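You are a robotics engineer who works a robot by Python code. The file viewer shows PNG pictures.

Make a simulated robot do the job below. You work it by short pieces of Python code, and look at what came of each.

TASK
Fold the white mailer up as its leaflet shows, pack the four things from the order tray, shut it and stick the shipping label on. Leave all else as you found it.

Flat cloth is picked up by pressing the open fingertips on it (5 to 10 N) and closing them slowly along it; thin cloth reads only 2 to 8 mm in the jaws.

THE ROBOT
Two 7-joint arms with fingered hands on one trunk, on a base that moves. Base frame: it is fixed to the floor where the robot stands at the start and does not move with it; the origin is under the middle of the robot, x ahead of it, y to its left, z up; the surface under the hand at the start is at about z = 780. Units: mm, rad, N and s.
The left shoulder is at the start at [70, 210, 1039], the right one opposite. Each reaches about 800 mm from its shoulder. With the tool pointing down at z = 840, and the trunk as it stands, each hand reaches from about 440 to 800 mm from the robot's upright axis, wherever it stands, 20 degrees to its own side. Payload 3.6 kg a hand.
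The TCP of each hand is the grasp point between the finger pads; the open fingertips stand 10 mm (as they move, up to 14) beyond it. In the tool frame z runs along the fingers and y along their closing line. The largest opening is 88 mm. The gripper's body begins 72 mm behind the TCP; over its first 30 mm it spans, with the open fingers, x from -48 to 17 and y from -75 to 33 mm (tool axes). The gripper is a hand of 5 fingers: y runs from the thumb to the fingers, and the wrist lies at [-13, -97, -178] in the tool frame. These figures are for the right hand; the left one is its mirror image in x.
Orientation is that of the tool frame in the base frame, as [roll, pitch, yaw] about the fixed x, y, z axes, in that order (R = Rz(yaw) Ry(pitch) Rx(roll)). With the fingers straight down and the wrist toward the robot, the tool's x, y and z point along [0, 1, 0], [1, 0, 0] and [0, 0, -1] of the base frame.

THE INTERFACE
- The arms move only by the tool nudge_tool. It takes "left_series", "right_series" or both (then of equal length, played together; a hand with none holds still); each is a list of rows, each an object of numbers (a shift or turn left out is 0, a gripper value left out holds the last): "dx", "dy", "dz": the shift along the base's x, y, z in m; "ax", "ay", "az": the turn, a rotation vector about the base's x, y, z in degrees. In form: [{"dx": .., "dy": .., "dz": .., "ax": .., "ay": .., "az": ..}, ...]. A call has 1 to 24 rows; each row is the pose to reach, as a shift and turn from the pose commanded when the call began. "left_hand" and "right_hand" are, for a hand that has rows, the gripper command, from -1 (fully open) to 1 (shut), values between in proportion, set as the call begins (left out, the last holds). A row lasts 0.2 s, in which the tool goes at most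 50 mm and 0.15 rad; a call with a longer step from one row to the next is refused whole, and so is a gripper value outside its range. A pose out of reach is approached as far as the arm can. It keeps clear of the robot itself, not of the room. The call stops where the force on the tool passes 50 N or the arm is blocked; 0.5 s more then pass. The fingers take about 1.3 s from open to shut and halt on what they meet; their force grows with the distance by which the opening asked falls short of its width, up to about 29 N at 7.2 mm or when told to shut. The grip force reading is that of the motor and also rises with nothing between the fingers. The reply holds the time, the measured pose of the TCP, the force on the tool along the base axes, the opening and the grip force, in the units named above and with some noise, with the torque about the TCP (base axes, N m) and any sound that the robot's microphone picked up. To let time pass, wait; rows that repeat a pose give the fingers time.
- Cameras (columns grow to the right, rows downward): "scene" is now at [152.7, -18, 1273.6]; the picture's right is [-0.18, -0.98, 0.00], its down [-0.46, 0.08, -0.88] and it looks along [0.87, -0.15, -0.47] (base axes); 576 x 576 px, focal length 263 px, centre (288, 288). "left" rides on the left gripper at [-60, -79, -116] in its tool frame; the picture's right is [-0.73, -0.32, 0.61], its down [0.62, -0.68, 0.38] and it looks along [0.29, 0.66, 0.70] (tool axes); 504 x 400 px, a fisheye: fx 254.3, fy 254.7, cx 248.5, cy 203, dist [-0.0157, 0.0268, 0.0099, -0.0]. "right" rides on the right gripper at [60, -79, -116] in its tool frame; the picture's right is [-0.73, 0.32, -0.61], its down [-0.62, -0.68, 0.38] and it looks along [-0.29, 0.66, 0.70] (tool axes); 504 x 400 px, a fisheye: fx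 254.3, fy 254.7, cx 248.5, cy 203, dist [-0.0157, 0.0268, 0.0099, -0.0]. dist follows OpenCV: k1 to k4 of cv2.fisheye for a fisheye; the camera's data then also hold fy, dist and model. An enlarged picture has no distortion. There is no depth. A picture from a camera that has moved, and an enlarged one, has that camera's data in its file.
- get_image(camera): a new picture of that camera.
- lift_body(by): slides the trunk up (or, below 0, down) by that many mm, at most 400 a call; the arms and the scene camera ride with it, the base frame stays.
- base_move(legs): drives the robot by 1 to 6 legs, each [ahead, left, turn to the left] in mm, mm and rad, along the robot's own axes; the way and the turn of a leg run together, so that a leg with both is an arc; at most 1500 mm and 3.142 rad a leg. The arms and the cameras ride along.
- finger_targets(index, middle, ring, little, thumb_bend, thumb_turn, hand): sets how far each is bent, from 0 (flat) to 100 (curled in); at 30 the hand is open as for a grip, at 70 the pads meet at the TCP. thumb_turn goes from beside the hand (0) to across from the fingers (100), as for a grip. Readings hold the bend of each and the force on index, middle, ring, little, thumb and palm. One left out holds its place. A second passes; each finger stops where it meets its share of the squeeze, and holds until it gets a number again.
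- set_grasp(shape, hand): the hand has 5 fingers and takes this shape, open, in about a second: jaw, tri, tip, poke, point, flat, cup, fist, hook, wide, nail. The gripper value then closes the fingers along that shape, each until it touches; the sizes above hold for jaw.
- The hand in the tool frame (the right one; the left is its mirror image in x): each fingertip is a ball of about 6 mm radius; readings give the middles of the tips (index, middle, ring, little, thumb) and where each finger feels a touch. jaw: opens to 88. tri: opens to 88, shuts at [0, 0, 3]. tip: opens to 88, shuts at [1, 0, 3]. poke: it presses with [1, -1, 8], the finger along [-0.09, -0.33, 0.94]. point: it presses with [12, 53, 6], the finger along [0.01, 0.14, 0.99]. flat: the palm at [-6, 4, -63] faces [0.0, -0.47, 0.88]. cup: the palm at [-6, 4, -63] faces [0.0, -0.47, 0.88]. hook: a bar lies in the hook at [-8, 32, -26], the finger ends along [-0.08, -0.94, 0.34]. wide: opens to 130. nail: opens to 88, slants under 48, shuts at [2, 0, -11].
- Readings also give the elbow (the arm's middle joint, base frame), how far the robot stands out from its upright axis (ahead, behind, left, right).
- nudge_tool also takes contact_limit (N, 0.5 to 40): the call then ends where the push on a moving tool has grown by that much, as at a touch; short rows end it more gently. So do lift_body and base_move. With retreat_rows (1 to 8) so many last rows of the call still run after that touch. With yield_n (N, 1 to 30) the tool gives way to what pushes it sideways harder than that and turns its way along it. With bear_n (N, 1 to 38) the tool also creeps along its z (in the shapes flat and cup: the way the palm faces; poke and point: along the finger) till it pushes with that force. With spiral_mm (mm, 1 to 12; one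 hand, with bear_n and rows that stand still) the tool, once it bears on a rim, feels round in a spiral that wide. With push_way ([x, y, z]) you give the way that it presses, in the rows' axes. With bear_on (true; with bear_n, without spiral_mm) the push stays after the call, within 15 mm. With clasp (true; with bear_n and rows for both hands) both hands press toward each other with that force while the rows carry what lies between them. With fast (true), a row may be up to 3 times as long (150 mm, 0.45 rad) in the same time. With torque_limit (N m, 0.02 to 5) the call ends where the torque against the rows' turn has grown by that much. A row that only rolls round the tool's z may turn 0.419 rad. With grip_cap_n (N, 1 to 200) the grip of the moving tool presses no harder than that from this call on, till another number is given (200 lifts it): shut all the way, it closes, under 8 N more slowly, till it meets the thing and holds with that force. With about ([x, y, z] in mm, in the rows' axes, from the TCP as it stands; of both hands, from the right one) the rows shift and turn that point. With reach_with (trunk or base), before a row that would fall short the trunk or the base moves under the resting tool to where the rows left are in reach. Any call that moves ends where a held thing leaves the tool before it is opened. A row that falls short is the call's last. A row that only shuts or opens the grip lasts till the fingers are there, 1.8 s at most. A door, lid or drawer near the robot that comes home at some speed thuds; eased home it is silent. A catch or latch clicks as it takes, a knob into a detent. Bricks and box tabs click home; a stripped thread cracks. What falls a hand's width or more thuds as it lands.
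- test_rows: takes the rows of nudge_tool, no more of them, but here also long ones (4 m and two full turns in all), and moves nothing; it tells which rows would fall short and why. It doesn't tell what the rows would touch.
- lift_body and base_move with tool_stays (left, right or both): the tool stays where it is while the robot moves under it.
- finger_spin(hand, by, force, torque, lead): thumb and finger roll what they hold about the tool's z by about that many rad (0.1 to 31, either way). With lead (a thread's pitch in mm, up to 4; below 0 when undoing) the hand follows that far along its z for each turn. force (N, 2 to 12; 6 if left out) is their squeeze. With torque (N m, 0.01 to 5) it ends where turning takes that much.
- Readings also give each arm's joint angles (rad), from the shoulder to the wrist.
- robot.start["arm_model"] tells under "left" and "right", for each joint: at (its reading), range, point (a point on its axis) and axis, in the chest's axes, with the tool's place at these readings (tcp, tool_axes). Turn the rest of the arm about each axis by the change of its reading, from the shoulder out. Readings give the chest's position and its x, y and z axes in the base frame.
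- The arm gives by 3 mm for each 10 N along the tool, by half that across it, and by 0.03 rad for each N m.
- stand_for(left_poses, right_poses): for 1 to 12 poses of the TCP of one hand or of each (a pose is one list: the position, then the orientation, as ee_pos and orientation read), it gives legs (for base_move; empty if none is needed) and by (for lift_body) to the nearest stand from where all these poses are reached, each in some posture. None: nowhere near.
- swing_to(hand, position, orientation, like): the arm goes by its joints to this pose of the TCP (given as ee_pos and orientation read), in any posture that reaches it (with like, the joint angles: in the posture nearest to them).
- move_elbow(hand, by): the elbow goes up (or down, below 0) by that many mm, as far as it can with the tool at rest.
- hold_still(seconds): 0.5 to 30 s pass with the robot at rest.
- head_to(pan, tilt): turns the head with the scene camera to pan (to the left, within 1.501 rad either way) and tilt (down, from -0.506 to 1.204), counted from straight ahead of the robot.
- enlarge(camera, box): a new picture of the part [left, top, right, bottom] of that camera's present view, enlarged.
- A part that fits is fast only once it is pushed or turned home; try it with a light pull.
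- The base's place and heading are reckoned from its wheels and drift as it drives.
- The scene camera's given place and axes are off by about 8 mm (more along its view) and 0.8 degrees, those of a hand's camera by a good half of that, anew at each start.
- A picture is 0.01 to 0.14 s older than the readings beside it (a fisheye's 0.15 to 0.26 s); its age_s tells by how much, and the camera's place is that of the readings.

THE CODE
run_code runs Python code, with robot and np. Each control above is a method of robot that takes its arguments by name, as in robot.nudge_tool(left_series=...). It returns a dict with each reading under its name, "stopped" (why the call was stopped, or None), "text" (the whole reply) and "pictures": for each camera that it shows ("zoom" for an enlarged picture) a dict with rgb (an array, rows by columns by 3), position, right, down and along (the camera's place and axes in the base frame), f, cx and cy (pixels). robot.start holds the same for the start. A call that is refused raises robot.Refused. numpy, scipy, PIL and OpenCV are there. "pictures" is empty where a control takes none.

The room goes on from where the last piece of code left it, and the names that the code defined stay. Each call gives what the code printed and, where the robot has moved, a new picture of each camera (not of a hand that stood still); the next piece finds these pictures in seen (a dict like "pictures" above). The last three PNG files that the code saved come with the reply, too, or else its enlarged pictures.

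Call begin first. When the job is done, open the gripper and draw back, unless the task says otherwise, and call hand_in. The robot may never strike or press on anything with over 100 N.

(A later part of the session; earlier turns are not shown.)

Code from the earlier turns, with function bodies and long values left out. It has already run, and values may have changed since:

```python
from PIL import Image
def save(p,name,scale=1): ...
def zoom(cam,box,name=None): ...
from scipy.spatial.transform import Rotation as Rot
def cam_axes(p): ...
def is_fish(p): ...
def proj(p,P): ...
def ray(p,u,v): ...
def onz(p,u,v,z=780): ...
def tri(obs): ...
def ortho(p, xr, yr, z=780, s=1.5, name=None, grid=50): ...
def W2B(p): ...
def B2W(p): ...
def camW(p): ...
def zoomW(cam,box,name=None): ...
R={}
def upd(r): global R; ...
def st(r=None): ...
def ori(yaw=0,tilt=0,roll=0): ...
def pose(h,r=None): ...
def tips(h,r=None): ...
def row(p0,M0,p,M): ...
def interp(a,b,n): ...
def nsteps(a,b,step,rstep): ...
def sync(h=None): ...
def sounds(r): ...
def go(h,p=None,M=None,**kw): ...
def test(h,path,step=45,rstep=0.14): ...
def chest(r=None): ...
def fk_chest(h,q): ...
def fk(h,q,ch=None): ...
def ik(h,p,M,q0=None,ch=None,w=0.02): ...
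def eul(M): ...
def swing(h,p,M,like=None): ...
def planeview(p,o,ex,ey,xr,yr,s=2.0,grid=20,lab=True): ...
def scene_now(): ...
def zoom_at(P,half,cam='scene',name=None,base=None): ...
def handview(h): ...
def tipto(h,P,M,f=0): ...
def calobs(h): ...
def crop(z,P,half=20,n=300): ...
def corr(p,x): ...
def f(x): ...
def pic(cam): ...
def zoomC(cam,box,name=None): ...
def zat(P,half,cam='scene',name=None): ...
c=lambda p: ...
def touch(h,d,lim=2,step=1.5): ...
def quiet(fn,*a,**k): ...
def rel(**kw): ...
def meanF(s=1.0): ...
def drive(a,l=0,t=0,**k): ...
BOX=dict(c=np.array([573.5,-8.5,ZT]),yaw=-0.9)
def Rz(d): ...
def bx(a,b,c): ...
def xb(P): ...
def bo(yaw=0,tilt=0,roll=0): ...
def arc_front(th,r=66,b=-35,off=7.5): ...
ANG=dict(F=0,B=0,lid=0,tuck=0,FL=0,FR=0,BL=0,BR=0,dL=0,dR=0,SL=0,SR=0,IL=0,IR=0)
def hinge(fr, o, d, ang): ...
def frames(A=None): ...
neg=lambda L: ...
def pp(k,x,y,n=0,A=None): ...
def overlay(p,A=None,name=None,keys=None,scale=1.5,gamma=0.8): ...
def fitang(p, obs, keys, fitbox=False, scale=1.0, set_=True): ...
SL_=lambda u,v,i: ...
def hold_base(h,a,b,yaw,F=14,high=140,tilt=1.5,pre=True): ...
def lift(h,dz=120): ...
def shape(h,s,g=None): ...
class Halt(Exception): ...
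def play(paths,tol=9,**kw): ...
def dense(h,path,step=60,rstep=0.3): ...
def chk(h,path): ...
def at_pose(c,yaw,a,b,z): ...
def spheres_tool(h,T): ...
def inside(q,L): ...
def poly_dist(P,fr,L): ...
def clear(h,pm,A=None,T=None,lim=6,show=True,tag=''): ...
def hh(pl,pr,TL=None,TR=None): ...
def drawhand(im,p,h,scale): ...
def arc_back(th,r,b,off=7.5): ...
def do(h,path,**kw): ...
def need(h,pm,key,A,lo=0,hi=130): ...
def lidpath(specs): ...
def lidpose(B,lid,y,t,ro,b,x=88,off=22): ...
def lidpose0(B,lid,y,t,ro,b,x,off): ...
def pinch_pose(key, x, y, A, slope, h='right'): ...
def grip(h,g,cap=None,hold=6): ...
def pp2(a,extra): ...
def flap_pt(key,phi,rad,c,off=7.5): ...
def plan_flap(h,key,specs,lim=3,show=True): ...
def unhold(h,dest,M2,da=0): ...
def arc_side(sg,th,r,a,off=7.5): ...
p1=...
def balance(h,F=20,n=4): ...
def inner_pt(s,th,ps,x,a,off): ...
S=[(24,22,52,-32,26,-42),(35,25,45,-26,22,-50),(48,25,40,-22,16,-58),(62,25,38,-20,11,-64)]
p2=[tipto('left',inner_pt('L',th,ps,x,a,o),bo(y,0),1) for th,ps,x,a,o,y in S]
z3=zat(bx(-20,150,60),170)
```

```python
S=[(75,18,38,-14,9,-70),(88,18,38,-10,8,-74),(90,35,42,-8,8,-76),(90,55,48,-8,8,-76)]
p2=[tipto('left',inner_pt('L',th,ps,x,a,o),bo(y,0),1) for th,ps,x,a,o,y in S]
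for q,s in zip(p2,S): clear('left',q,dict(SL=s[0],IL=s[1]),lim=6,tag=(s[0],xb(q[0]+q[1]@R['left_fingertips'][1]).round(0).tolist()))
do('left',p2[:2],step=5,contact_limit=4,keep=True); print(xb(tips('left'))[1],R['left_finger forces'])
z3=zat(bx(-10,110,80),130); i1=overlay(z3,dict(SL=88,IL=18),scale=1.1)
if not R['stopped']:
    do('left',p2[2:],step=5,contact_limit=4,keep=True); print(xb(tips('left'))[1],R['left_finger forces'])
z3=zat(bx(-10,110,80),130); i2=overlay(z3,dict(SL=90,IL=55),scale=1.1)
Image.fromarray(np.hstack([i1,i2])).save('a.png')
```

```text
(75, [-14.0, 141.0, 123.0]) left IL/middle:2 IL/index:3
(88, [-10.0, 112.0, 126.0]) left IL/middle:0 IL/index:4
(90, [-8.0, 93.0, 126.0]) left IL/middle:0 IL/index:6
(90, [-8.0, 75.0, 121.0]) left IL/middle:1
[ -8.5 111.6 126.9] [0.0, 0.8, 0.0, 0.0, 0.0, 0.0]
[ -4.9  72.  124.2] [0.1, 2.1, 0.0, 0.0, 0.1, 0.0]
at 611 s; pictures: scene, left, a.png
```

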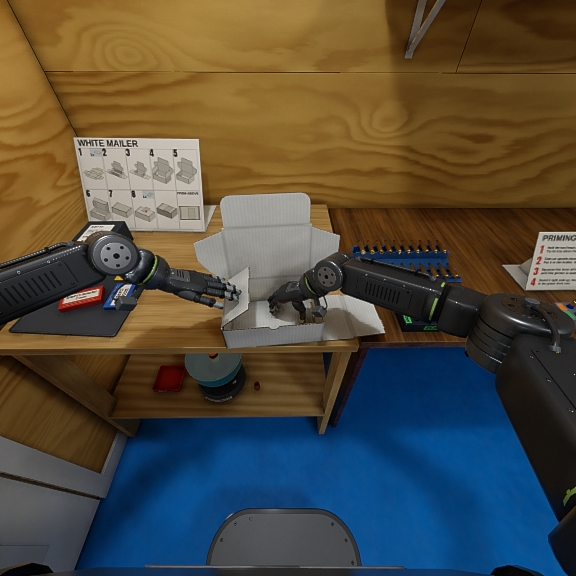

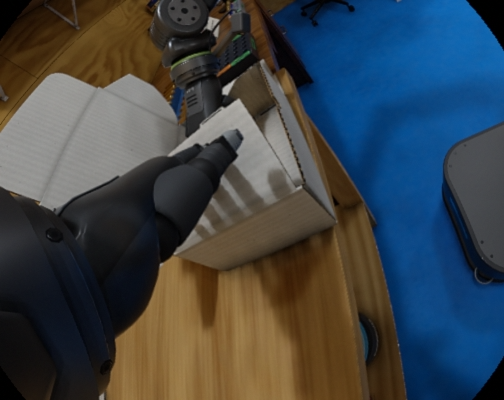

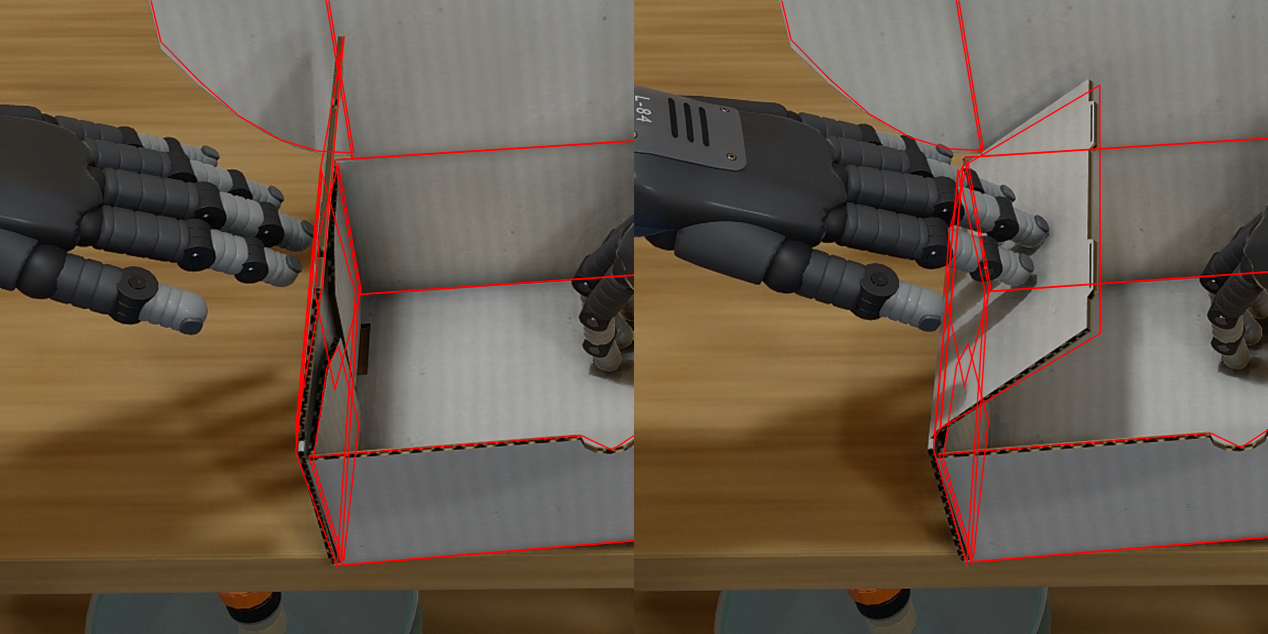

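```python
do('left',[p2[2],p2[0],tipto('left',bx(-14,200,125),bo(-70,0),1),tipto('left',bx(-14,270,150),bo(-75,0),1)],step=14,keep=True)
z3=zat(bx(-10,130,80),150); overlay(z3,dict(SL=57,IL=15),'a.png')
upd(robot.set_grasp(shape='jaw',hand='left')); grip('left',1,cap=200,hold=8); print(R['left_bend'],R['left_fingertips'])
FT={}
for b in (60,50,40,30,20,10):
    upd(robot.finger_targets(hand='left',index=b,middle=b,ring=b,little=b)); FT[b]=np.array(R['left_fingertips']); print(b,R['left_bend'],R['left_fingertips'])
```

```text
grip left 0.0 29.3 [0.0, 0.0, 0.1, 0.0, 0.0, 0.0]
[71.0, 71.0, 71.0, 71.0, 75.0, 100.0] [[-5.0, -0.3, 1.3], [8.6, 1.6, 3.1], [22.3, 2.9, 0.2], [36.1, 4.6, -10.2], [1.6, 1.3, 0.0]]
60 [54.0, 60.0, 60.0, 60.0, 89.0, 100.0] [[-7.6, 22.8, 3.6], [9.0, 17.1, 2.8], [22.9, 17.2, -0.4], [35.4, 19.3, -9.3], [-1.2, 22.6, -13.7]]
50 [47.0, 50.0, 50.0, 50.0, 100.0, 77.0] [[-5.7, 31.3, 3.1], [8.9, 28.3, 2.5], [22.9, 28.7, -0.4], [35.9, 30.6, -10.4], [-4.4, 26.8, -16.4]]
40 [40.0, 40.0, 40.0, 40.0, 100.0, 76.0] [[-5.0, 40.1, 3.2], [9.3, 39.0, 3.0], [22.9, 38.3, 0.0], [34.8, 40.3, -12.2], [-5.5, 30.1, -20.2]]
30 [30.0, 30.0, 30.0, 30.0, 100.0, 76.0] [[-4.1, 49.7, 1.9], [9.0, 49.5, 2.9], [23.3, 50.1, -0.3], [36.1, 47.4, -15.7], [-6.3, 29.0, -20.6]]
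20 [20.0, 20.0, 20.0, 19.0, 100.0, 75.0] [[-7.6, 61.5, -3.4], [9.6, 64.1, 1.4], [23.9, 62.9, -4.0], [38.4, 54.0, -19.9], [-5.3, 31.1, -22.0]]
10 [11.0, 10.0, 10.0, 8.0, 100.0, 75.0] [[-8.6, 70.2, -9.6], [10.2, 76.9, -5.8], [26.6, 72.9, -10.9], [41.5, 59.9, -25.1], [-5.3, 31.1, -22.0]]
at 627 s; pictures: scene, left, a.png
```

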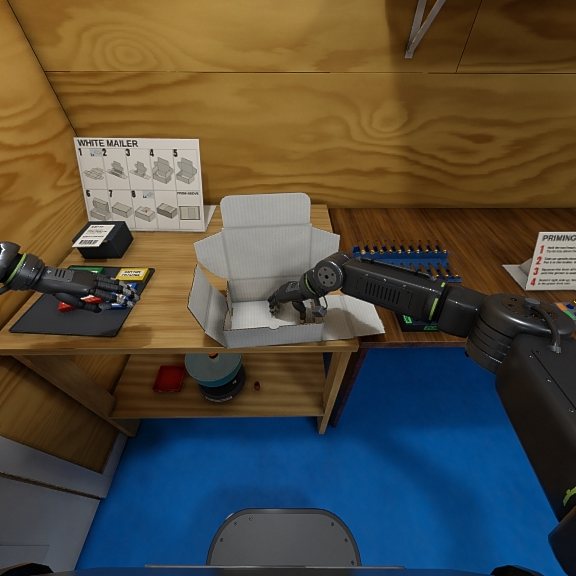

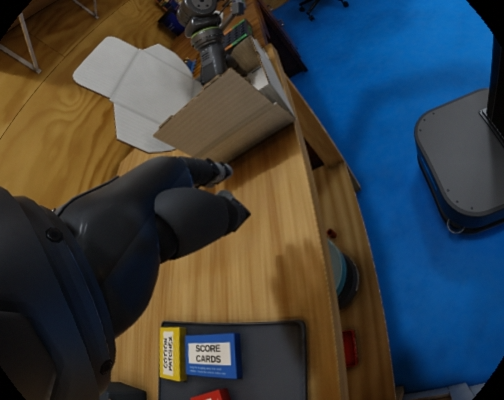

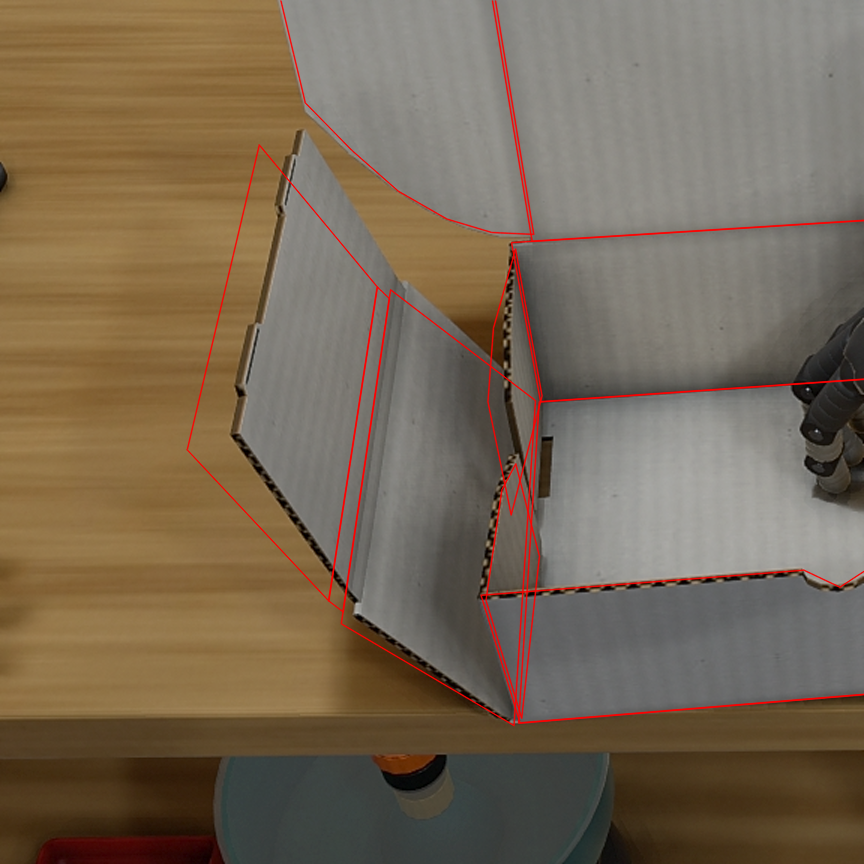

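```python
fitang(z3,[('SL',79,-73.5,405,282),('SL',79,73.5,355,614),('IL',76,66,234,434),('IL',76,-66,302,130)],['SL','IL'],scale=1.5) if ANG.update(SL=60,IL=20,BL=89) is None else 0
upd(robot.finger_targets(hand='left',index=12,middle=16,ring=13,little=10,thumb_bend=66,thumb_turn=100)); meanF(0.5); print(R['left_bend'],R['left_fingertips'])
TH_L=np.array(R['left_fingertips'][4])
FT[70]=np.array([[-5,6,3],[9,6,3],[23,6,0],[36,8,-10],[0,0,0.]]); FT[60][0]=[-5,17,3]; FT[50][0]=[-5,28.5,3]
def ftips(b,thumb):
    ks=sorted(FT); T=np.array([[np.interp(b,ks,[FT[k][i][j] for k in ks]) for j in range(3)] for i in range(5)]); T[4]=thumb; return T
ML=bo(-88,0)
def roll_plan(s,M,thumb,specs,h,a0=-9):
    sg=1 if s=='L' else -1; out=[]
    for ps,c in specs:   # c: height of the thumb tip
        pm=(bx(a0,sg*121.5,c)-M@thumb,M); A={'S'+s:90,'I'+s:ps}; O,ex,ey,n=frames(A)['I'+s]
        for b in np.arange(8,75,0.5):
            T=ftips(b,thumb); 
            if h=='right': T=T*[-1,1,1]; T[4]=thumb
            P=pm[0]+T[:3]@M.T
            if (-(P-O)@n).min()<7.5: break
        x=((P-O)@ex)
        clear(h,pm,A,T=T,lim=3,tag=(ps,c,b,x.round(0).tolist(),hh(pm,pose('right'),TL=T.tolist())[0] if h=='left' else hh(pose('left'),pm,TR=T.tolist())[0])); out.append((pm,b))
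    return out
rp=roll_plan('L',ML,TH_L,[(100,72),(110,64),(120,58),(130,52),(140,47),(150,43),(160,40),(170,39),(180,38)],'left')
```

```text
{'SL': 61.7, 'IL': 17.2} {'c': array([526.6,  33.6, 778.8]), 'yaw': 6.1328306604041325} res [-0.6 -0.1  0.4  0.5  0.4 -0.6 -0.6 -0.6]
[11.0, 16.0, 13.0, 10.0, 36.0, 78.0] [[-7.3, 69.7, -10.8], [9.2, 70.1, -2.0], [24.4, 70.1, -9.2], [42.2, 60.1, -24.5], [-22.2, -12.9, 0.9]]
(100, 72, np.float64(8.0), [68.0, 74.0, 69.0], 29) left IL/middle:-1 SL/thumb:0 IL/index:2
(110, 64, np.float64(14.5), [64.0, 70.0, 65.0], 31) left IL/middle:-0 SL/thumb:0 IL/index:2
(120, 58, np.float64(20.0), [62.0, 66.0, 62.0], 34) left IL/middle:-0 SL/thumb:0
(130, 52, np.float64(27.0), [58.0, 60.0, 57.0], 42) left IL/middle:-0 SL/thumb:0 IL/index:1 IL/ring:2
(140, 47, np.float64(34.0), [56.0, 56.0, 53.0], 50) left IL/middle:-0 SL/thumb:0 IL/index:1 IL/ring:2
(150, 43, np.float64(42.5), [53.0, 52.0, 49.0], 53) left IL/middle:-0 SL/thumb:0 IL/ring:1 IL/index:1
(160, 40, np.float64(50.5), [49.0, 49.0, 46.0], 56) left IL/middle:-0 IL/index:0 SL/thumb:0 IL/ring:1
(170, 39, np.float64(58.0), [46.0, 46.0, 43.0], 61) left IL/middle:-0 IL/ring:0 IL/index:0 SL/thumb:0
(180, 38, np.float64(64.5), [45.0, 44.0, 41.0], 68) left IL/ring:-0 IL/middle:0 SL/thumb:0 IL/index:1 IL/little:2
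at 629 s; pictures: scene, left
```

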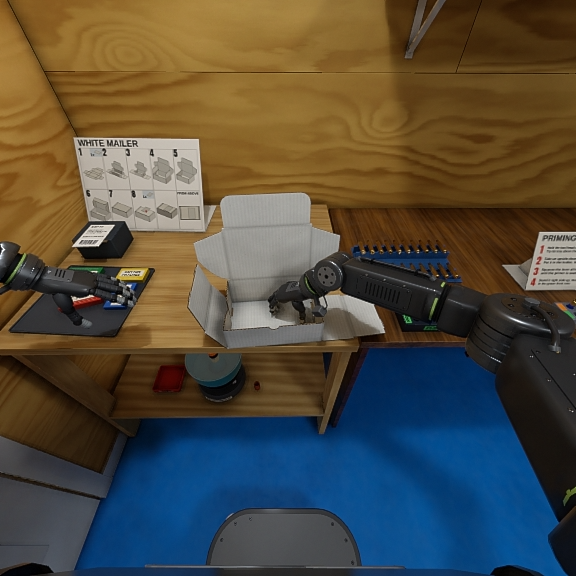

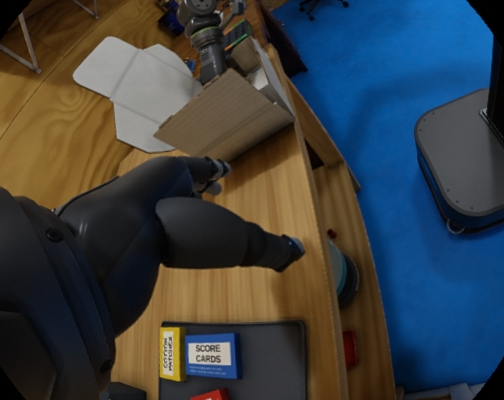

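```python
meanF(1.0); print(R['left_bend'],R['left_fingertips'][4])
upd(robot.set_grasp(shape='jaw',hand='left')); grip('left',-1,hold=8); print(R['left_bend'],R['left_fingertips'][4])
upd(robot.finger_targets(hand='left',index=12,middle=16,ring=13,little=10,thumb_bend=60,thumb_turn=100)); meanF(1); print(R['left_bend'],R['left_fingertips'])
```

```text
[11.0, 16.0, 13.0, 10.0, 37.0, 100.0] [-1.9, -9.9, 2.4]
grip left 81.6 0.1 [0.0, 0.0, 0.1, 0.0, 0.0, 0.0]
[30.0, 30.0, 29.0, 32.0, 34.0, 97.0] [0.4, -50.7, 2.2]
[11.0, 16.0, 13.0, 11.0, 40.0, 100.0] [[-8.0, 70.6, -8.6], [8.6, 70.0, -2.2], [25.3, 68.8, -8.3], [40.9, 58.3, -24.5], [0.0, -18.5, 2.3]]
at 635 s; pictures: scene, left
```

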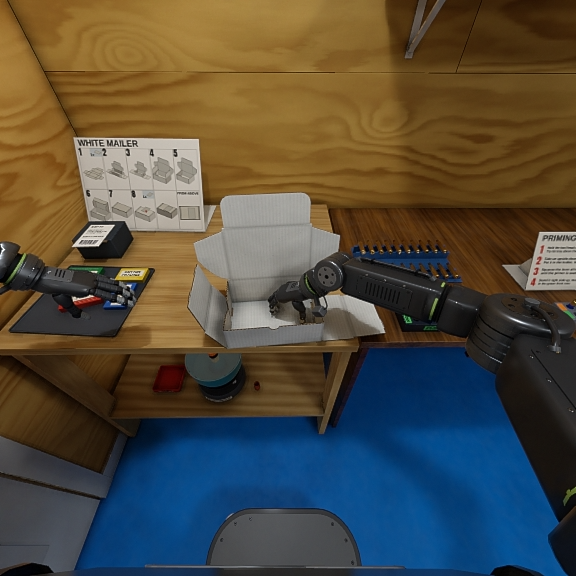

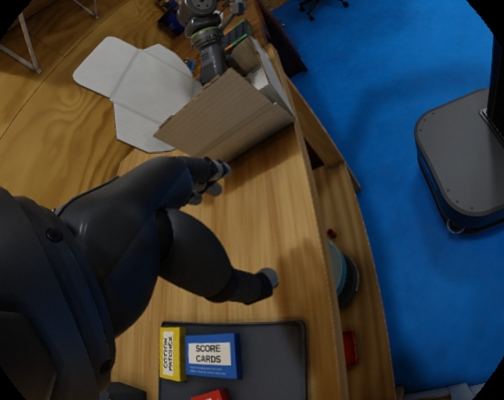

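```python
upd(robot.finger_targets(hand='left',index=21,middle=24,ring=21,little=15,thumb_bend=66,thumb_turn=100)); meanF(1); print(R['left_bend'],R['left_fingertips'])
TH_L=np.array(R['left_fingertips'][4])
def stageA(s,h,yaw,specs,a=0):
    out=[]
    for th,ps,x,t,off in specs:
        pm=tipto(h,inner_pt(s,th,ps,x,a,off),bo(yaw,t),1); out.append(pm)
        clear(h,pm,{'S'+s:th,'I'+s:ps},lim=3,tag=(th,ps,'thumb',xb(pm[0]+pm[1]@R[h+'_fingertips'][4]).round(0).tolist()))
    return out
pA=stageA('L','left',-88,[(62,17,58,0,30),(64,17,58,0,9),(78,18,58,-3,7.5),(90,22,58,-6,7.5),(90,45,57,-10,7.5),(90,68,56,-14,7.5),(90,85,54,-15,7.5),(90,100,54,-14,7.5)])
print(chk('left',pA))
def roll_plan(s,yaw,thumb,specs,h,a0=-9):
    sg=1 if s=='L' else -1; out=[]
    for ps,c,t in specs:
        M=bo(yaw,t); pm=(bx(a0,sg*121.5,c)-M@thumb,M); A={'S'+s:90,'I'+s:ps}; O,ex,ey,n=frames(A)['I'+s]
        for b in np.arange(8,75,0.5):
            T=ftips(b,thumb)
            if h=='right': T=T*[-1,1,1]; T[4]=thumb
            P=pm[0]+T[:3]@M.T
            if (-(P-O)@n).min()<7.5: break
        x=((P-O)@ex)
        clear(h,pm,A,T=T,lim=2,tag=(ps,c,float(b),x.round(0).tolist(),hh(pm,pose('right'),TL=T.tolist())[0] if h=='left' else hh(pose('left'),pm,TR=T.tolist())[0])); out.append((pm,b))
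    return out
rp=roll_plan('L',-88,TH_L,[(100,66,-14),(112,56,-11),(124,50,-8),(136,46,-5),(148,43,-3),(160,40,-1),(170,39,0),(180,38,0)],'left')
```

```text
[21.0, 24.0, 20.0, 16.0, 67.0, 100.0] [[-5.8, 59.7, -3.0], [9.0, 58.8, 2.2], [24.0, 62.0, -4.5], [40.1, 56.7, -21.4], [-0.5, -10.7, 3.4]]
(62, 17, 'thumb', [-12.0, 262.0, 128.0]) left clear
(64, 17, 'thumb', [-12.0, 236.0, 134.0]) left IL/ring:-2 IL/index:-1 IL/middle:2 IL/little:3
(78, 18, 'thumb', [-12.0, 200.0, 147.0]) left IL/ring:-2 IL/index:-1 IL/middle:-0
(90, 22, 'thumb', [-12.0, 165.0, 150.0]) left IL/ring:-1 IL/middle:-0 IL/index:0
(90, 45, 'thumb', [-12.0, 143.0, 143.0]) left IL/middle:-0 IL/ring:2 IL/index:2
(90, 68, 'thumb', [-12.0, 127.0, 130.0]) left IL/middle:-0
(90, 85, 'thumb', [-12.0, 122.0, 115.0]) left IL/middle:0
(90, 100, 'thumb', [-12.0, 120.0, 99.0]) left IL/middle:0
True
(100, 66, 8.0, [71.0, 77.0, 73.0], 25) left IL/middle:-7 IL/index:-6 IL/ring:-6 IL/little:-5 SL/thumb:0 IL/middleP:2
(112, 56, 8.0, [74.0, 81.0, 75.0], 24) left IL/middle:-6 IL/index:-6 IL/ring:-6 SL/thumb:0 IL/little:1
(124, 50, 12.5, [72.0, 79.0, 73.0], 26) left IL/middle:-0 SL/thumb:0 IL/index:1
(136, 46, 25.5, [63.0, 65.0, 62.0], 41) left IL/middle:-0 SL/thumb:0 IL/index:2
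(148, 43, 39.0, [55.0, 54.0, 51.0], 54) left IL/middle:-0 SL/thumb:0 IL/ring:1 IL/index:1
(160, 40, 50.0, [47.0, 47.0, 44.0], 59) left IL/middle:-0 IL/index:0 SL/thumb:0 IL/ring:1
(170, 39, 57.0, [44.0, 43.0, 40.0], 65) left IL/middle:-0 IL/ring:0 IL/index:0 SL/thumb:0
(180, 38, 63.5, [42.0, 42.0, 39.0], 70) left IL/ring:-0 IL/middle:0 IL/index:0 SL/thumb:0 IL/little:1 FL/index:2
at 638 s; pictures: scene, left
```

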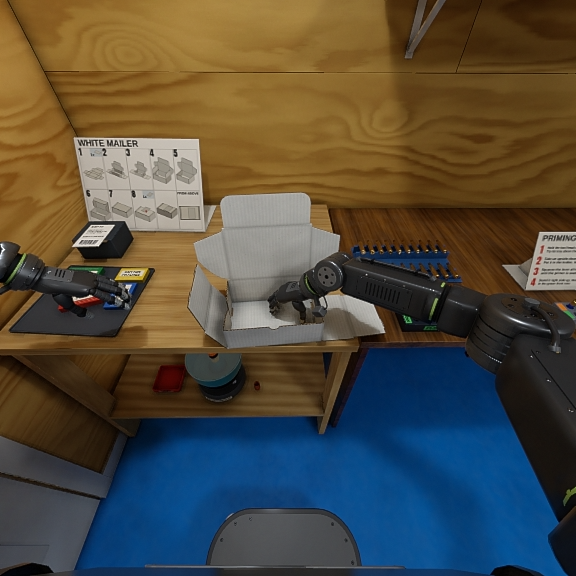

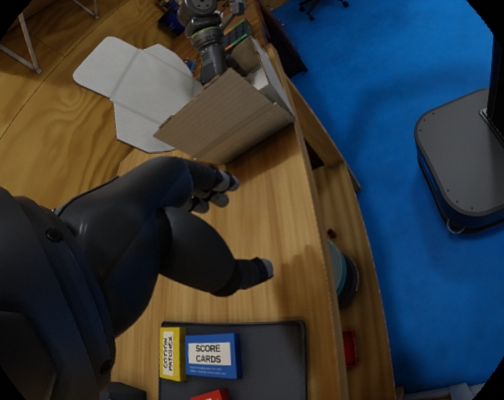

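```python
pA=stageA('L','left',-88,[(62,17,55,12,32),(64,17,55,12,10),(78,18,56,12,9),(90,22,56,13,8),(90,45,55,15,7.5),(90,68,53,17,7.5),(90,85,52,17,7.5),(90,100,53,15,7.5)])
print(chk('left',pA))
rp=roll_plan('L',-88,TH_L,[(100,63,15),(112,55,12),(124,50,9),(136,46,6),(148,43,3),(160,40,1),(170,39,0),(180,38,0)],'left')
```

```text
(62, 17, 'thumb', [-12.0, 261.0, 110.0]) left clear
(64, 17, 'thumb', [-12.0, 235.0, 116.0]) left IL/ring:0 IL/index:1 IL/middle:2
(78, 18, 'thumb', [-12.0, 200.0, 127.0]) left IL/ring:1 IL/middle:2 IL/index:2
(90, 22, 'thumb', [-12.0, 165.0, 125.0]) left IL/middle:0 IL/ring:2 IL/index:2
(90, 45, 'thumb', [-12.0, 143.0, 112.0]) left IL/middle:-0
(90, 68, 'thumb', [-12.0, 128.0, 92.0]) left IL/middle:-0
(90, 85, 'thumb', [-12.0, 122.0, 76.0]) left IL/middle:0 SL/thumb:1 PL/thumb:2
(90, 100, 'thumb', [-12.0, 120.0, 64.0]) left SL/thumb:-1 IL/middle:0
True
(100, 63, 22.5, [50.0, 53.0, 50.0], 51) left IL/middle:-0 SL/thumb:0
(112, 55, 23.5, [51.0, 54.0, 50.0], 48) left IL/middle:-0 SL/thumb:0 IL/index:2
(124, 50, 27.5, [51.0, 52.0, 49.0], 50) left IL/middle:-0 SL/thumb:0 IL/index:1
(136, 46, 34.0, [50.0, 50.0, 47.0], 54) left IL/middle:-0 SL/thumb:0 IL/index:1 IL/ring:1
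(148, 43, 42.0, [48.0, 48.0, 44.0], 59) left IL/middle:-0 IL/ring:0 SL/thumb:0 IL/index:1
(160, 40, 50.5, [46.0, 45.0, 43.0], 61) left IL/middle:-0 IL/index:0 IL/ring:0 SL/thumb:0
(170, 39, 57.0, [44.0, 43.0, 40.0], 65) left IL/middle:-0 IL/ring:0 IL/index:0 SL/thumb:0
(180, 38, 63.5, [42.0, 42.0, 39.0], 70) left IL/ring:-0 IL/middle:0 IL/index:0 SL/thumb:0 IL/little:1 FL/index:2
at 638 s; pictures: scene
```

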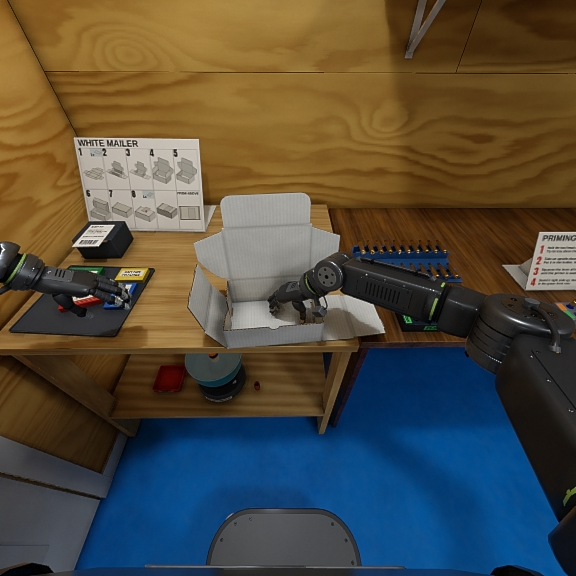

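```python
pA=stageA('L','left',-88,[(62,17,55,12,32),(64,17,55,12,10),(78,18,56,12,9),(90,22,56,13,8),(90,45,55,15,7.5),(90,68,52,17,7.5),(90,85,50,17,7.5)]) if False else pA[:6]+[tipto('left',inner_pt('L',90,85,50.5,0,7.5),bo(-88,17),1)]
do('left',pA[:1],step=20); do('left',pA[1:],step=6,keep=True,contact_limit=6)
print(meanF(0.5),xb(tips('left')),R['left_finger forces'])
z3=zat(bx(-10,90,70),130); overlay(z3,dict(SL=90,IL=85),'a.png')
z2=zat(bx(-10,100,70),110,'left'); overlay(z2,dict(SL=90,IL=85),'b.png')
```

```text
{'left': array([ 0.6, -0.4,  2. ]), 'right': array([ 0.8,  1.5, 17.9])} [[-13.3  60.  103.9]
 [ -2.6  62.7  97.6]
 [ 15.5  59.7 106.1]
 [ 30.7  70.7 122. ]
 [-10.7 126.1  77.8]] [0.1, 1.4, 0.0, 0.0, 0.1, 0.0]
at 649 s; pictures: scene, left, a.png, b.png
```

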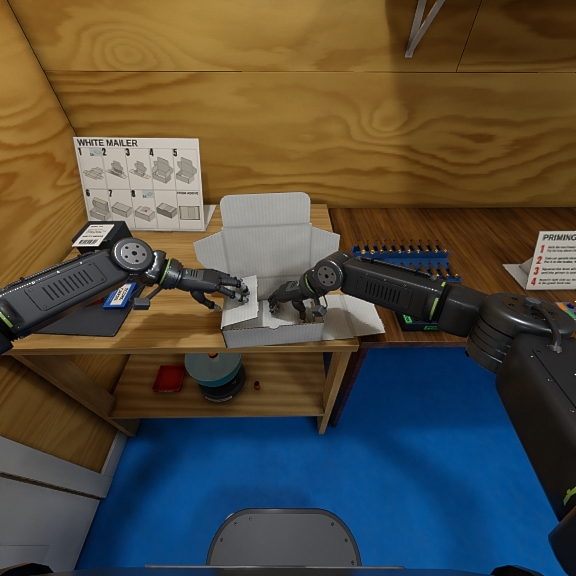

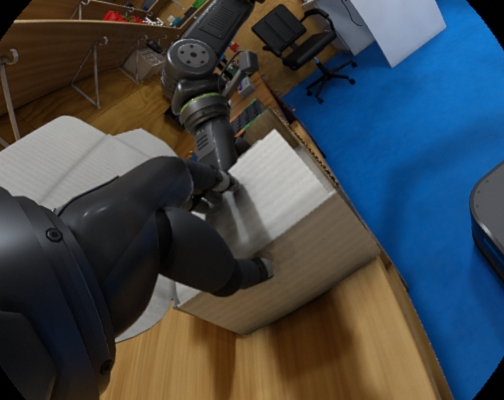

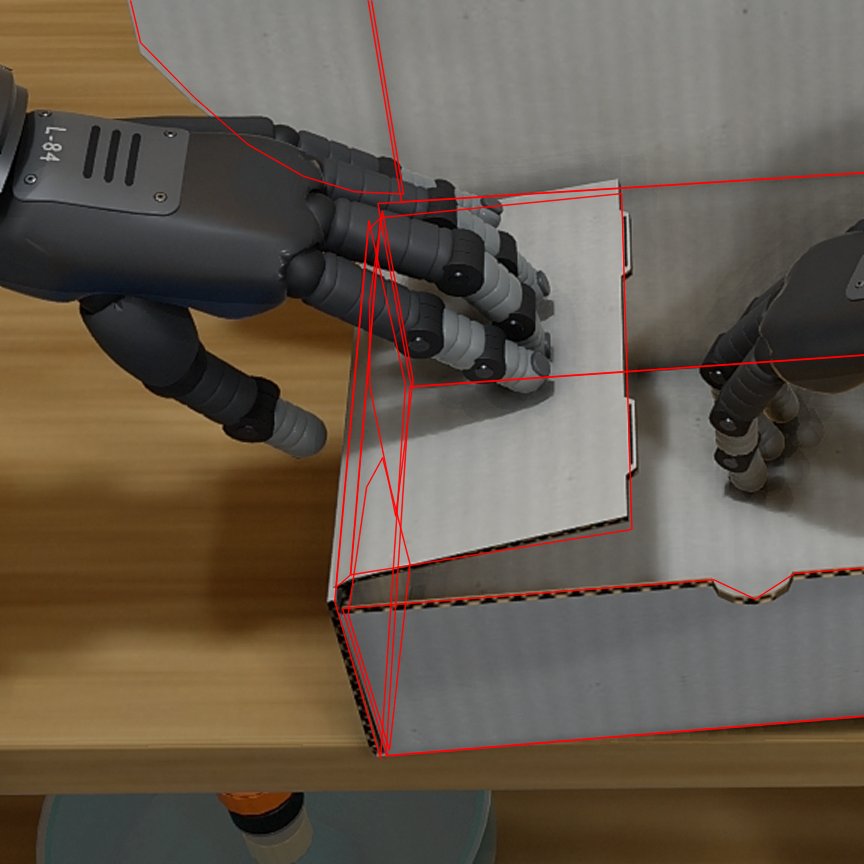

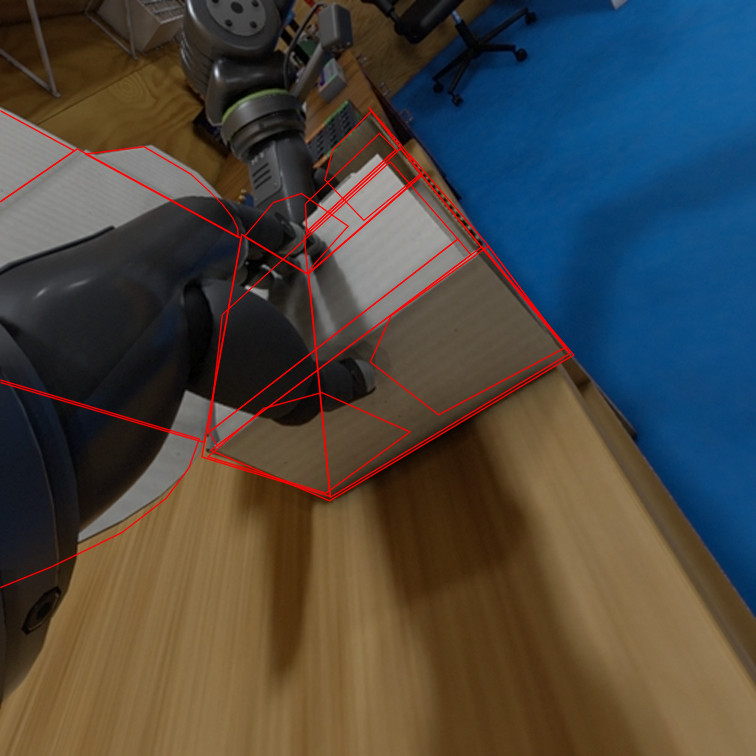

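```python
def fing(h,b,dm=1.5):
    upd(robot.finger_targets(**{'hand':h,'index':float(b),'middle':float(b+dm),'ring':float(b),'little':float(min(b,30)-5)}))
    s=sounds(R)
    if s: print('SOUND',s)
def rstep(h,pm,b,sh,dm=1.5):
    play({h:[(pm[0]+Rz(BOX['yaw'])@sh,pm[1])]},step=4,contact_limit=8,quiet=True)
    if b is not None: fing(h,b,dm)
    print(b,B2W(R[h+'_wrist_force']),R[h+'_finger forces'],xb(tips(h))[[0,1,4]].round(0).tolist())
sh=np.array([0,1.0,0])
rstep('left',rp[0][0],None,sh); rstep('left',rp[1][0],23,sh); rstep('left',rp[2][0],27,sh); rstep('left',rp[3][0],33,sh)
z3=zat(bx(-10,90,60),130); overlay(z3,dict(SL=90,IL=136),'a.png')
z2=zat(bx(0,80,40),90,'right'); overlay(z2,dict(SL=90,IL=136),'b.png')
```

```text
None [ 1.3 -0.5  2. ] [0.3, 1.7, 0.0, 0.1, 0.1, 0.0] [[-11.0, 54.0, 86.0], [9.0, 49.0, 86.0], [-9.0, 121.0, 62.0]]
23 [-1.4 -1.5  1.4] [0.0, 1.4, 0.0, 0.0, 0.0, 0.0] [[-13.0, 54.0, 74.0], [5.0, 52.0, 72.0], [-10.0, 122.0, 55.0]]
27 [-0.6 -0.7  1.8] [0.9, 0.7, 0.0, 0.0, 0.0, 0.0] [[-11.0, 64.0, 61.0], [5.0, 61.0, 60.0], [-8.0, 125.0, 52.0]]
33 [-0.  -1.6  1.2] [1.6, 0.0, 0.0, 0.0, 0.0, 0.1] [[-12.0, 69.0, 51.0], [4.0, 61.0, 54.0], [-9.0, 125.0, 47.0]]
at 658 s; pictures: scene, left, a.png, b.png
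```

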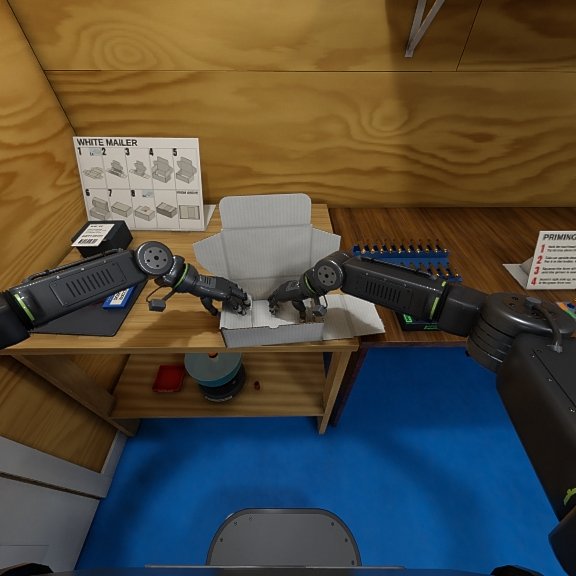

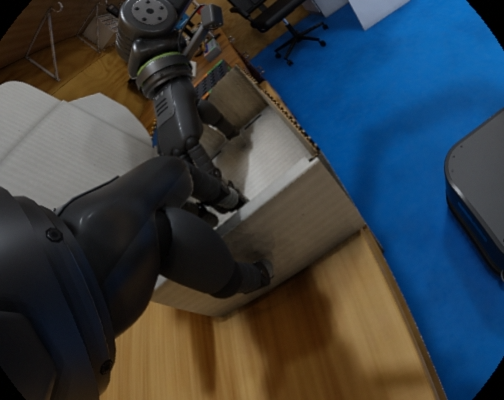

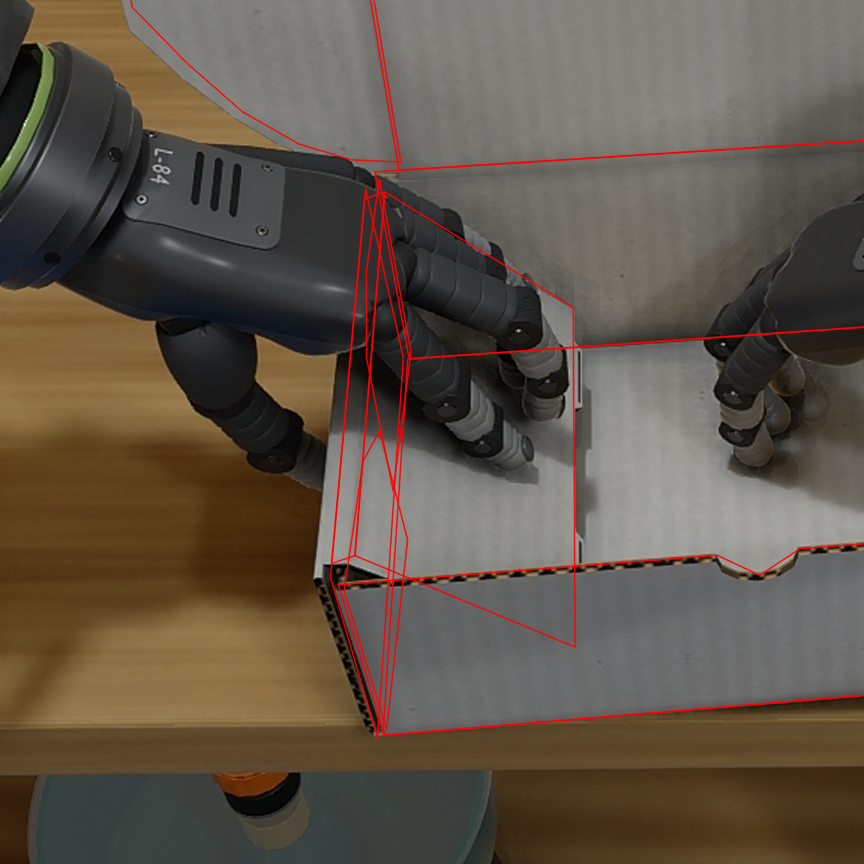

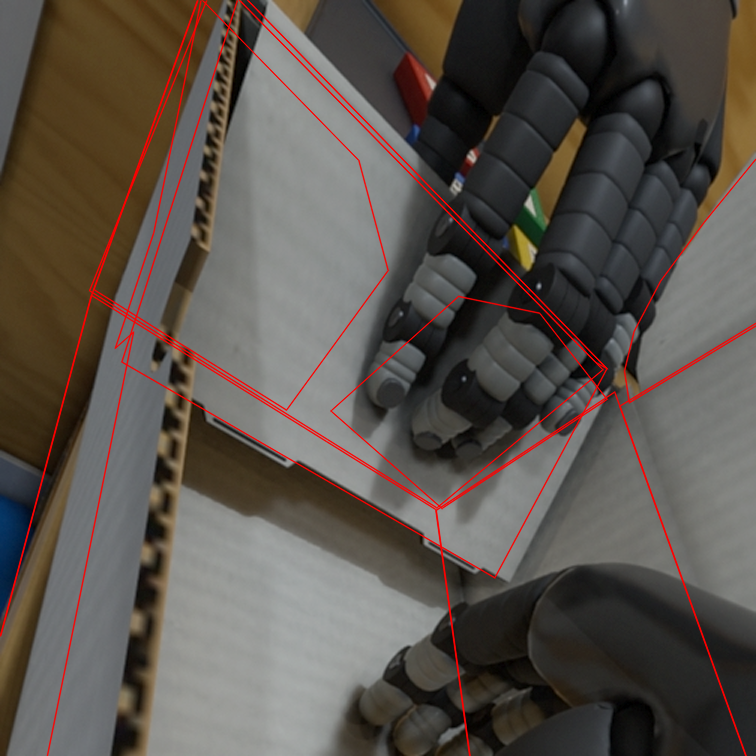

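```python
sh=np.array([0,-0.5,0])
rstep('left',rp[4][0],42,sh,0); rstep('left',rp[5][0],50,sh,0)
z2=zat(bx(0,90,25),80,'right'); i1=overlay(z2,dict(SL=90,IL=160),keys=['IL'],scale=1.2)
rstep('left',rp[6][0],56,sh,0)
z2=zat(bx(0,90,25),80,'right'); i2=overlay(z2,dict(SL=90,IL=170),keys=['IL'],scale=1.2)
Image.fromarray(np.hstack([i1,i2])).save('b.png')
z3=zat(bx(-10,90,40),110); overlay(z3,dict(SL=90,IL=170),'a.png')
```

```text
42 [1.1 1.3 0.5] [0.0, 0.1, 1.0, 0.0, 2.6, 0.1] [[-13.0, 62.0, 47.0], [3.0, 66.0, 46.0], [-9.0, 119.0, 46.0]]
50 [ 0.3 -1.8  1.4] [0.0, 0.3, 1.7, 0.0, 0.0, 0.0] [[-14.0, 77.0, 42.0], [2.0, 83.0, 45.0], [-8.0, 123.0, 44.0]]
56 [ 1.8 -3.6 -0.1] [1.7, 3.3, 2.4, 0.0, 3.8, 0.1] [[-11.0, 88.0, 37.0], [1.0, 88.0, 38.0], [-9.0, 119.0, 40.0]]
at 665 s; pictures: scene, left, b.png, a.png
```

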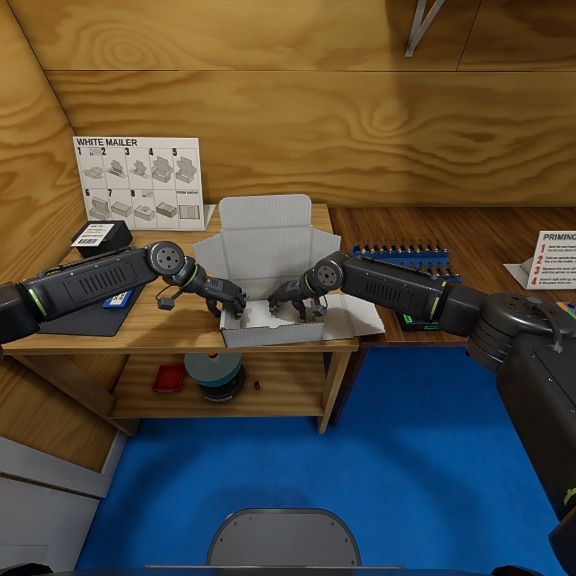

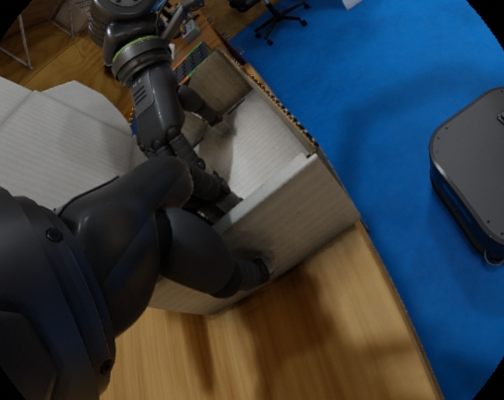

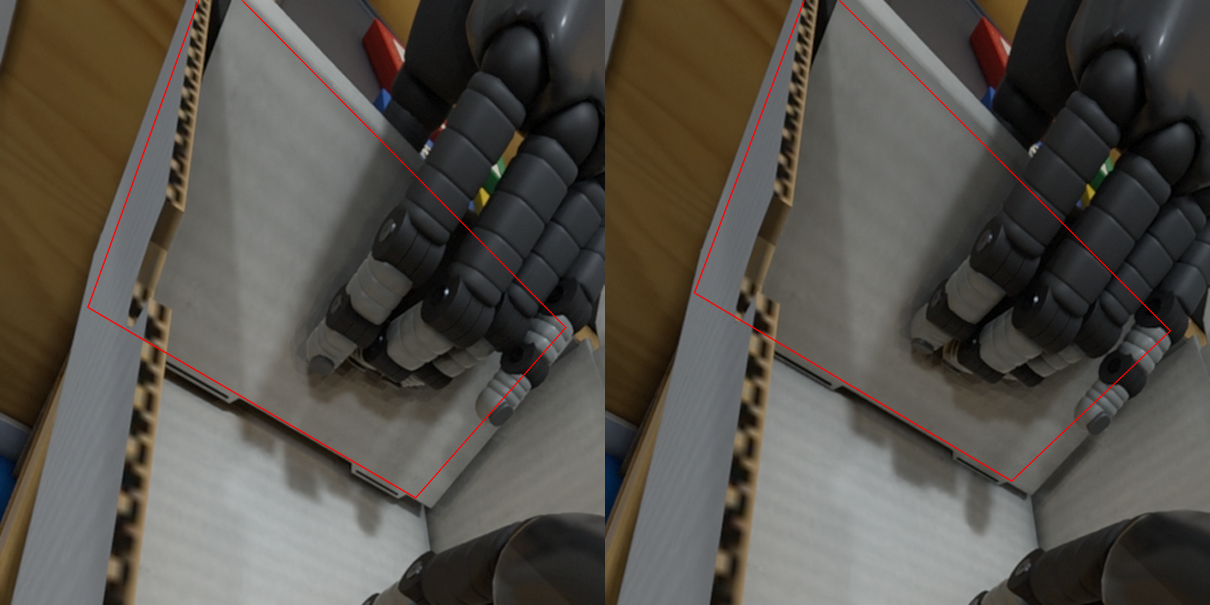

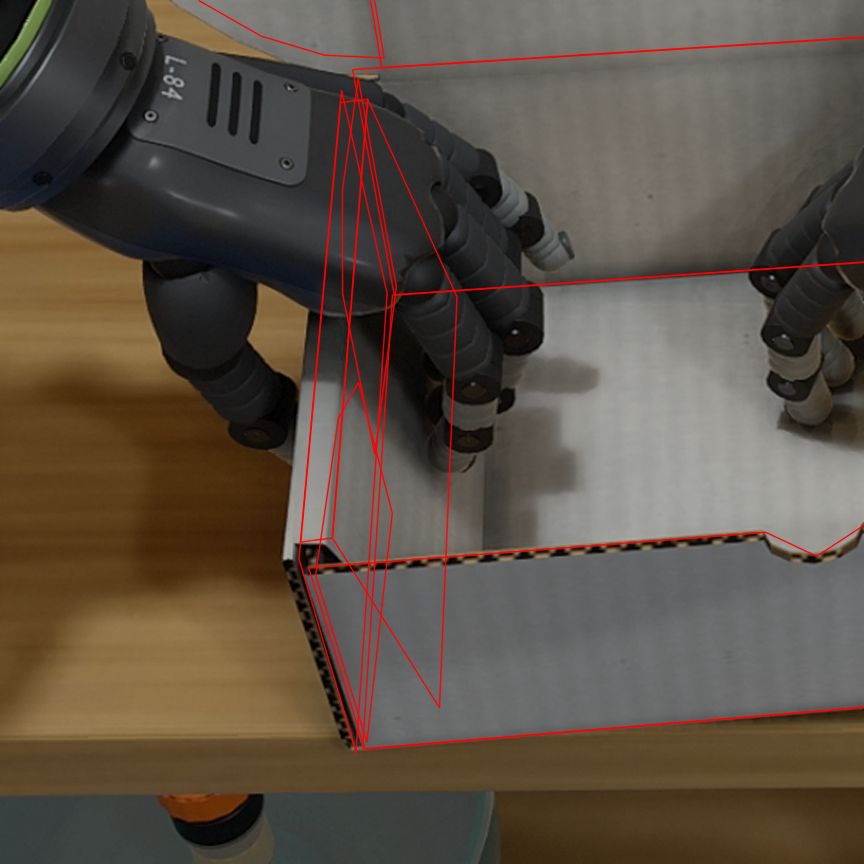

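```python
for b in (60,64,68):
    fing('left',b,0); print(b,B2W(R['left_wrist_force']),R['left_finger forces'],xb(tips('left'))[[0,1,2,4]].round(0).tolist())
    if sounds(R): break
z2=zat(bx(0,90,25),80,'right'); overlay(z2,dict(SL=90,IL=180),'b.png',keys=['IL'])
z3=zat(bx(-10,90,40),110); overlay(z3,dict(SL=90,IL=180),'a.png')
```

```text
60 [ 0.5 -7.5  1.4] [5.2, 7.2, 2.7, 0.0, 7.3, 0.0] [[-13.0, 89.0, 38.0], [2.0, 89.0, 38.0], [14.0, 90.0, 44.0], [-11.0, 120.0, 42.0]]
64 [  1.1 -10.4   5.4] [5.1, 5.0, 8.2, 0.0, 7.3, 0.1] [[-13.0, 92.0, 40.0], [1.0, 90.0, 40.0], [18.0, 93.0, 43.0], [-8.0, 121.0, 41.0]]
68 [  1.1 -13.6   4.1] [6.2, 8.2, 4.4, 0.1, 4.3, 0.0] [[-12.0, 90.0, 39.0], [3.0, 91.0, 38.0], [16.0, 92.0, 44.0], [-7.0, 121.0, 41.0]]
at 669 s; pictures: scene, left, b.png, a.png
```

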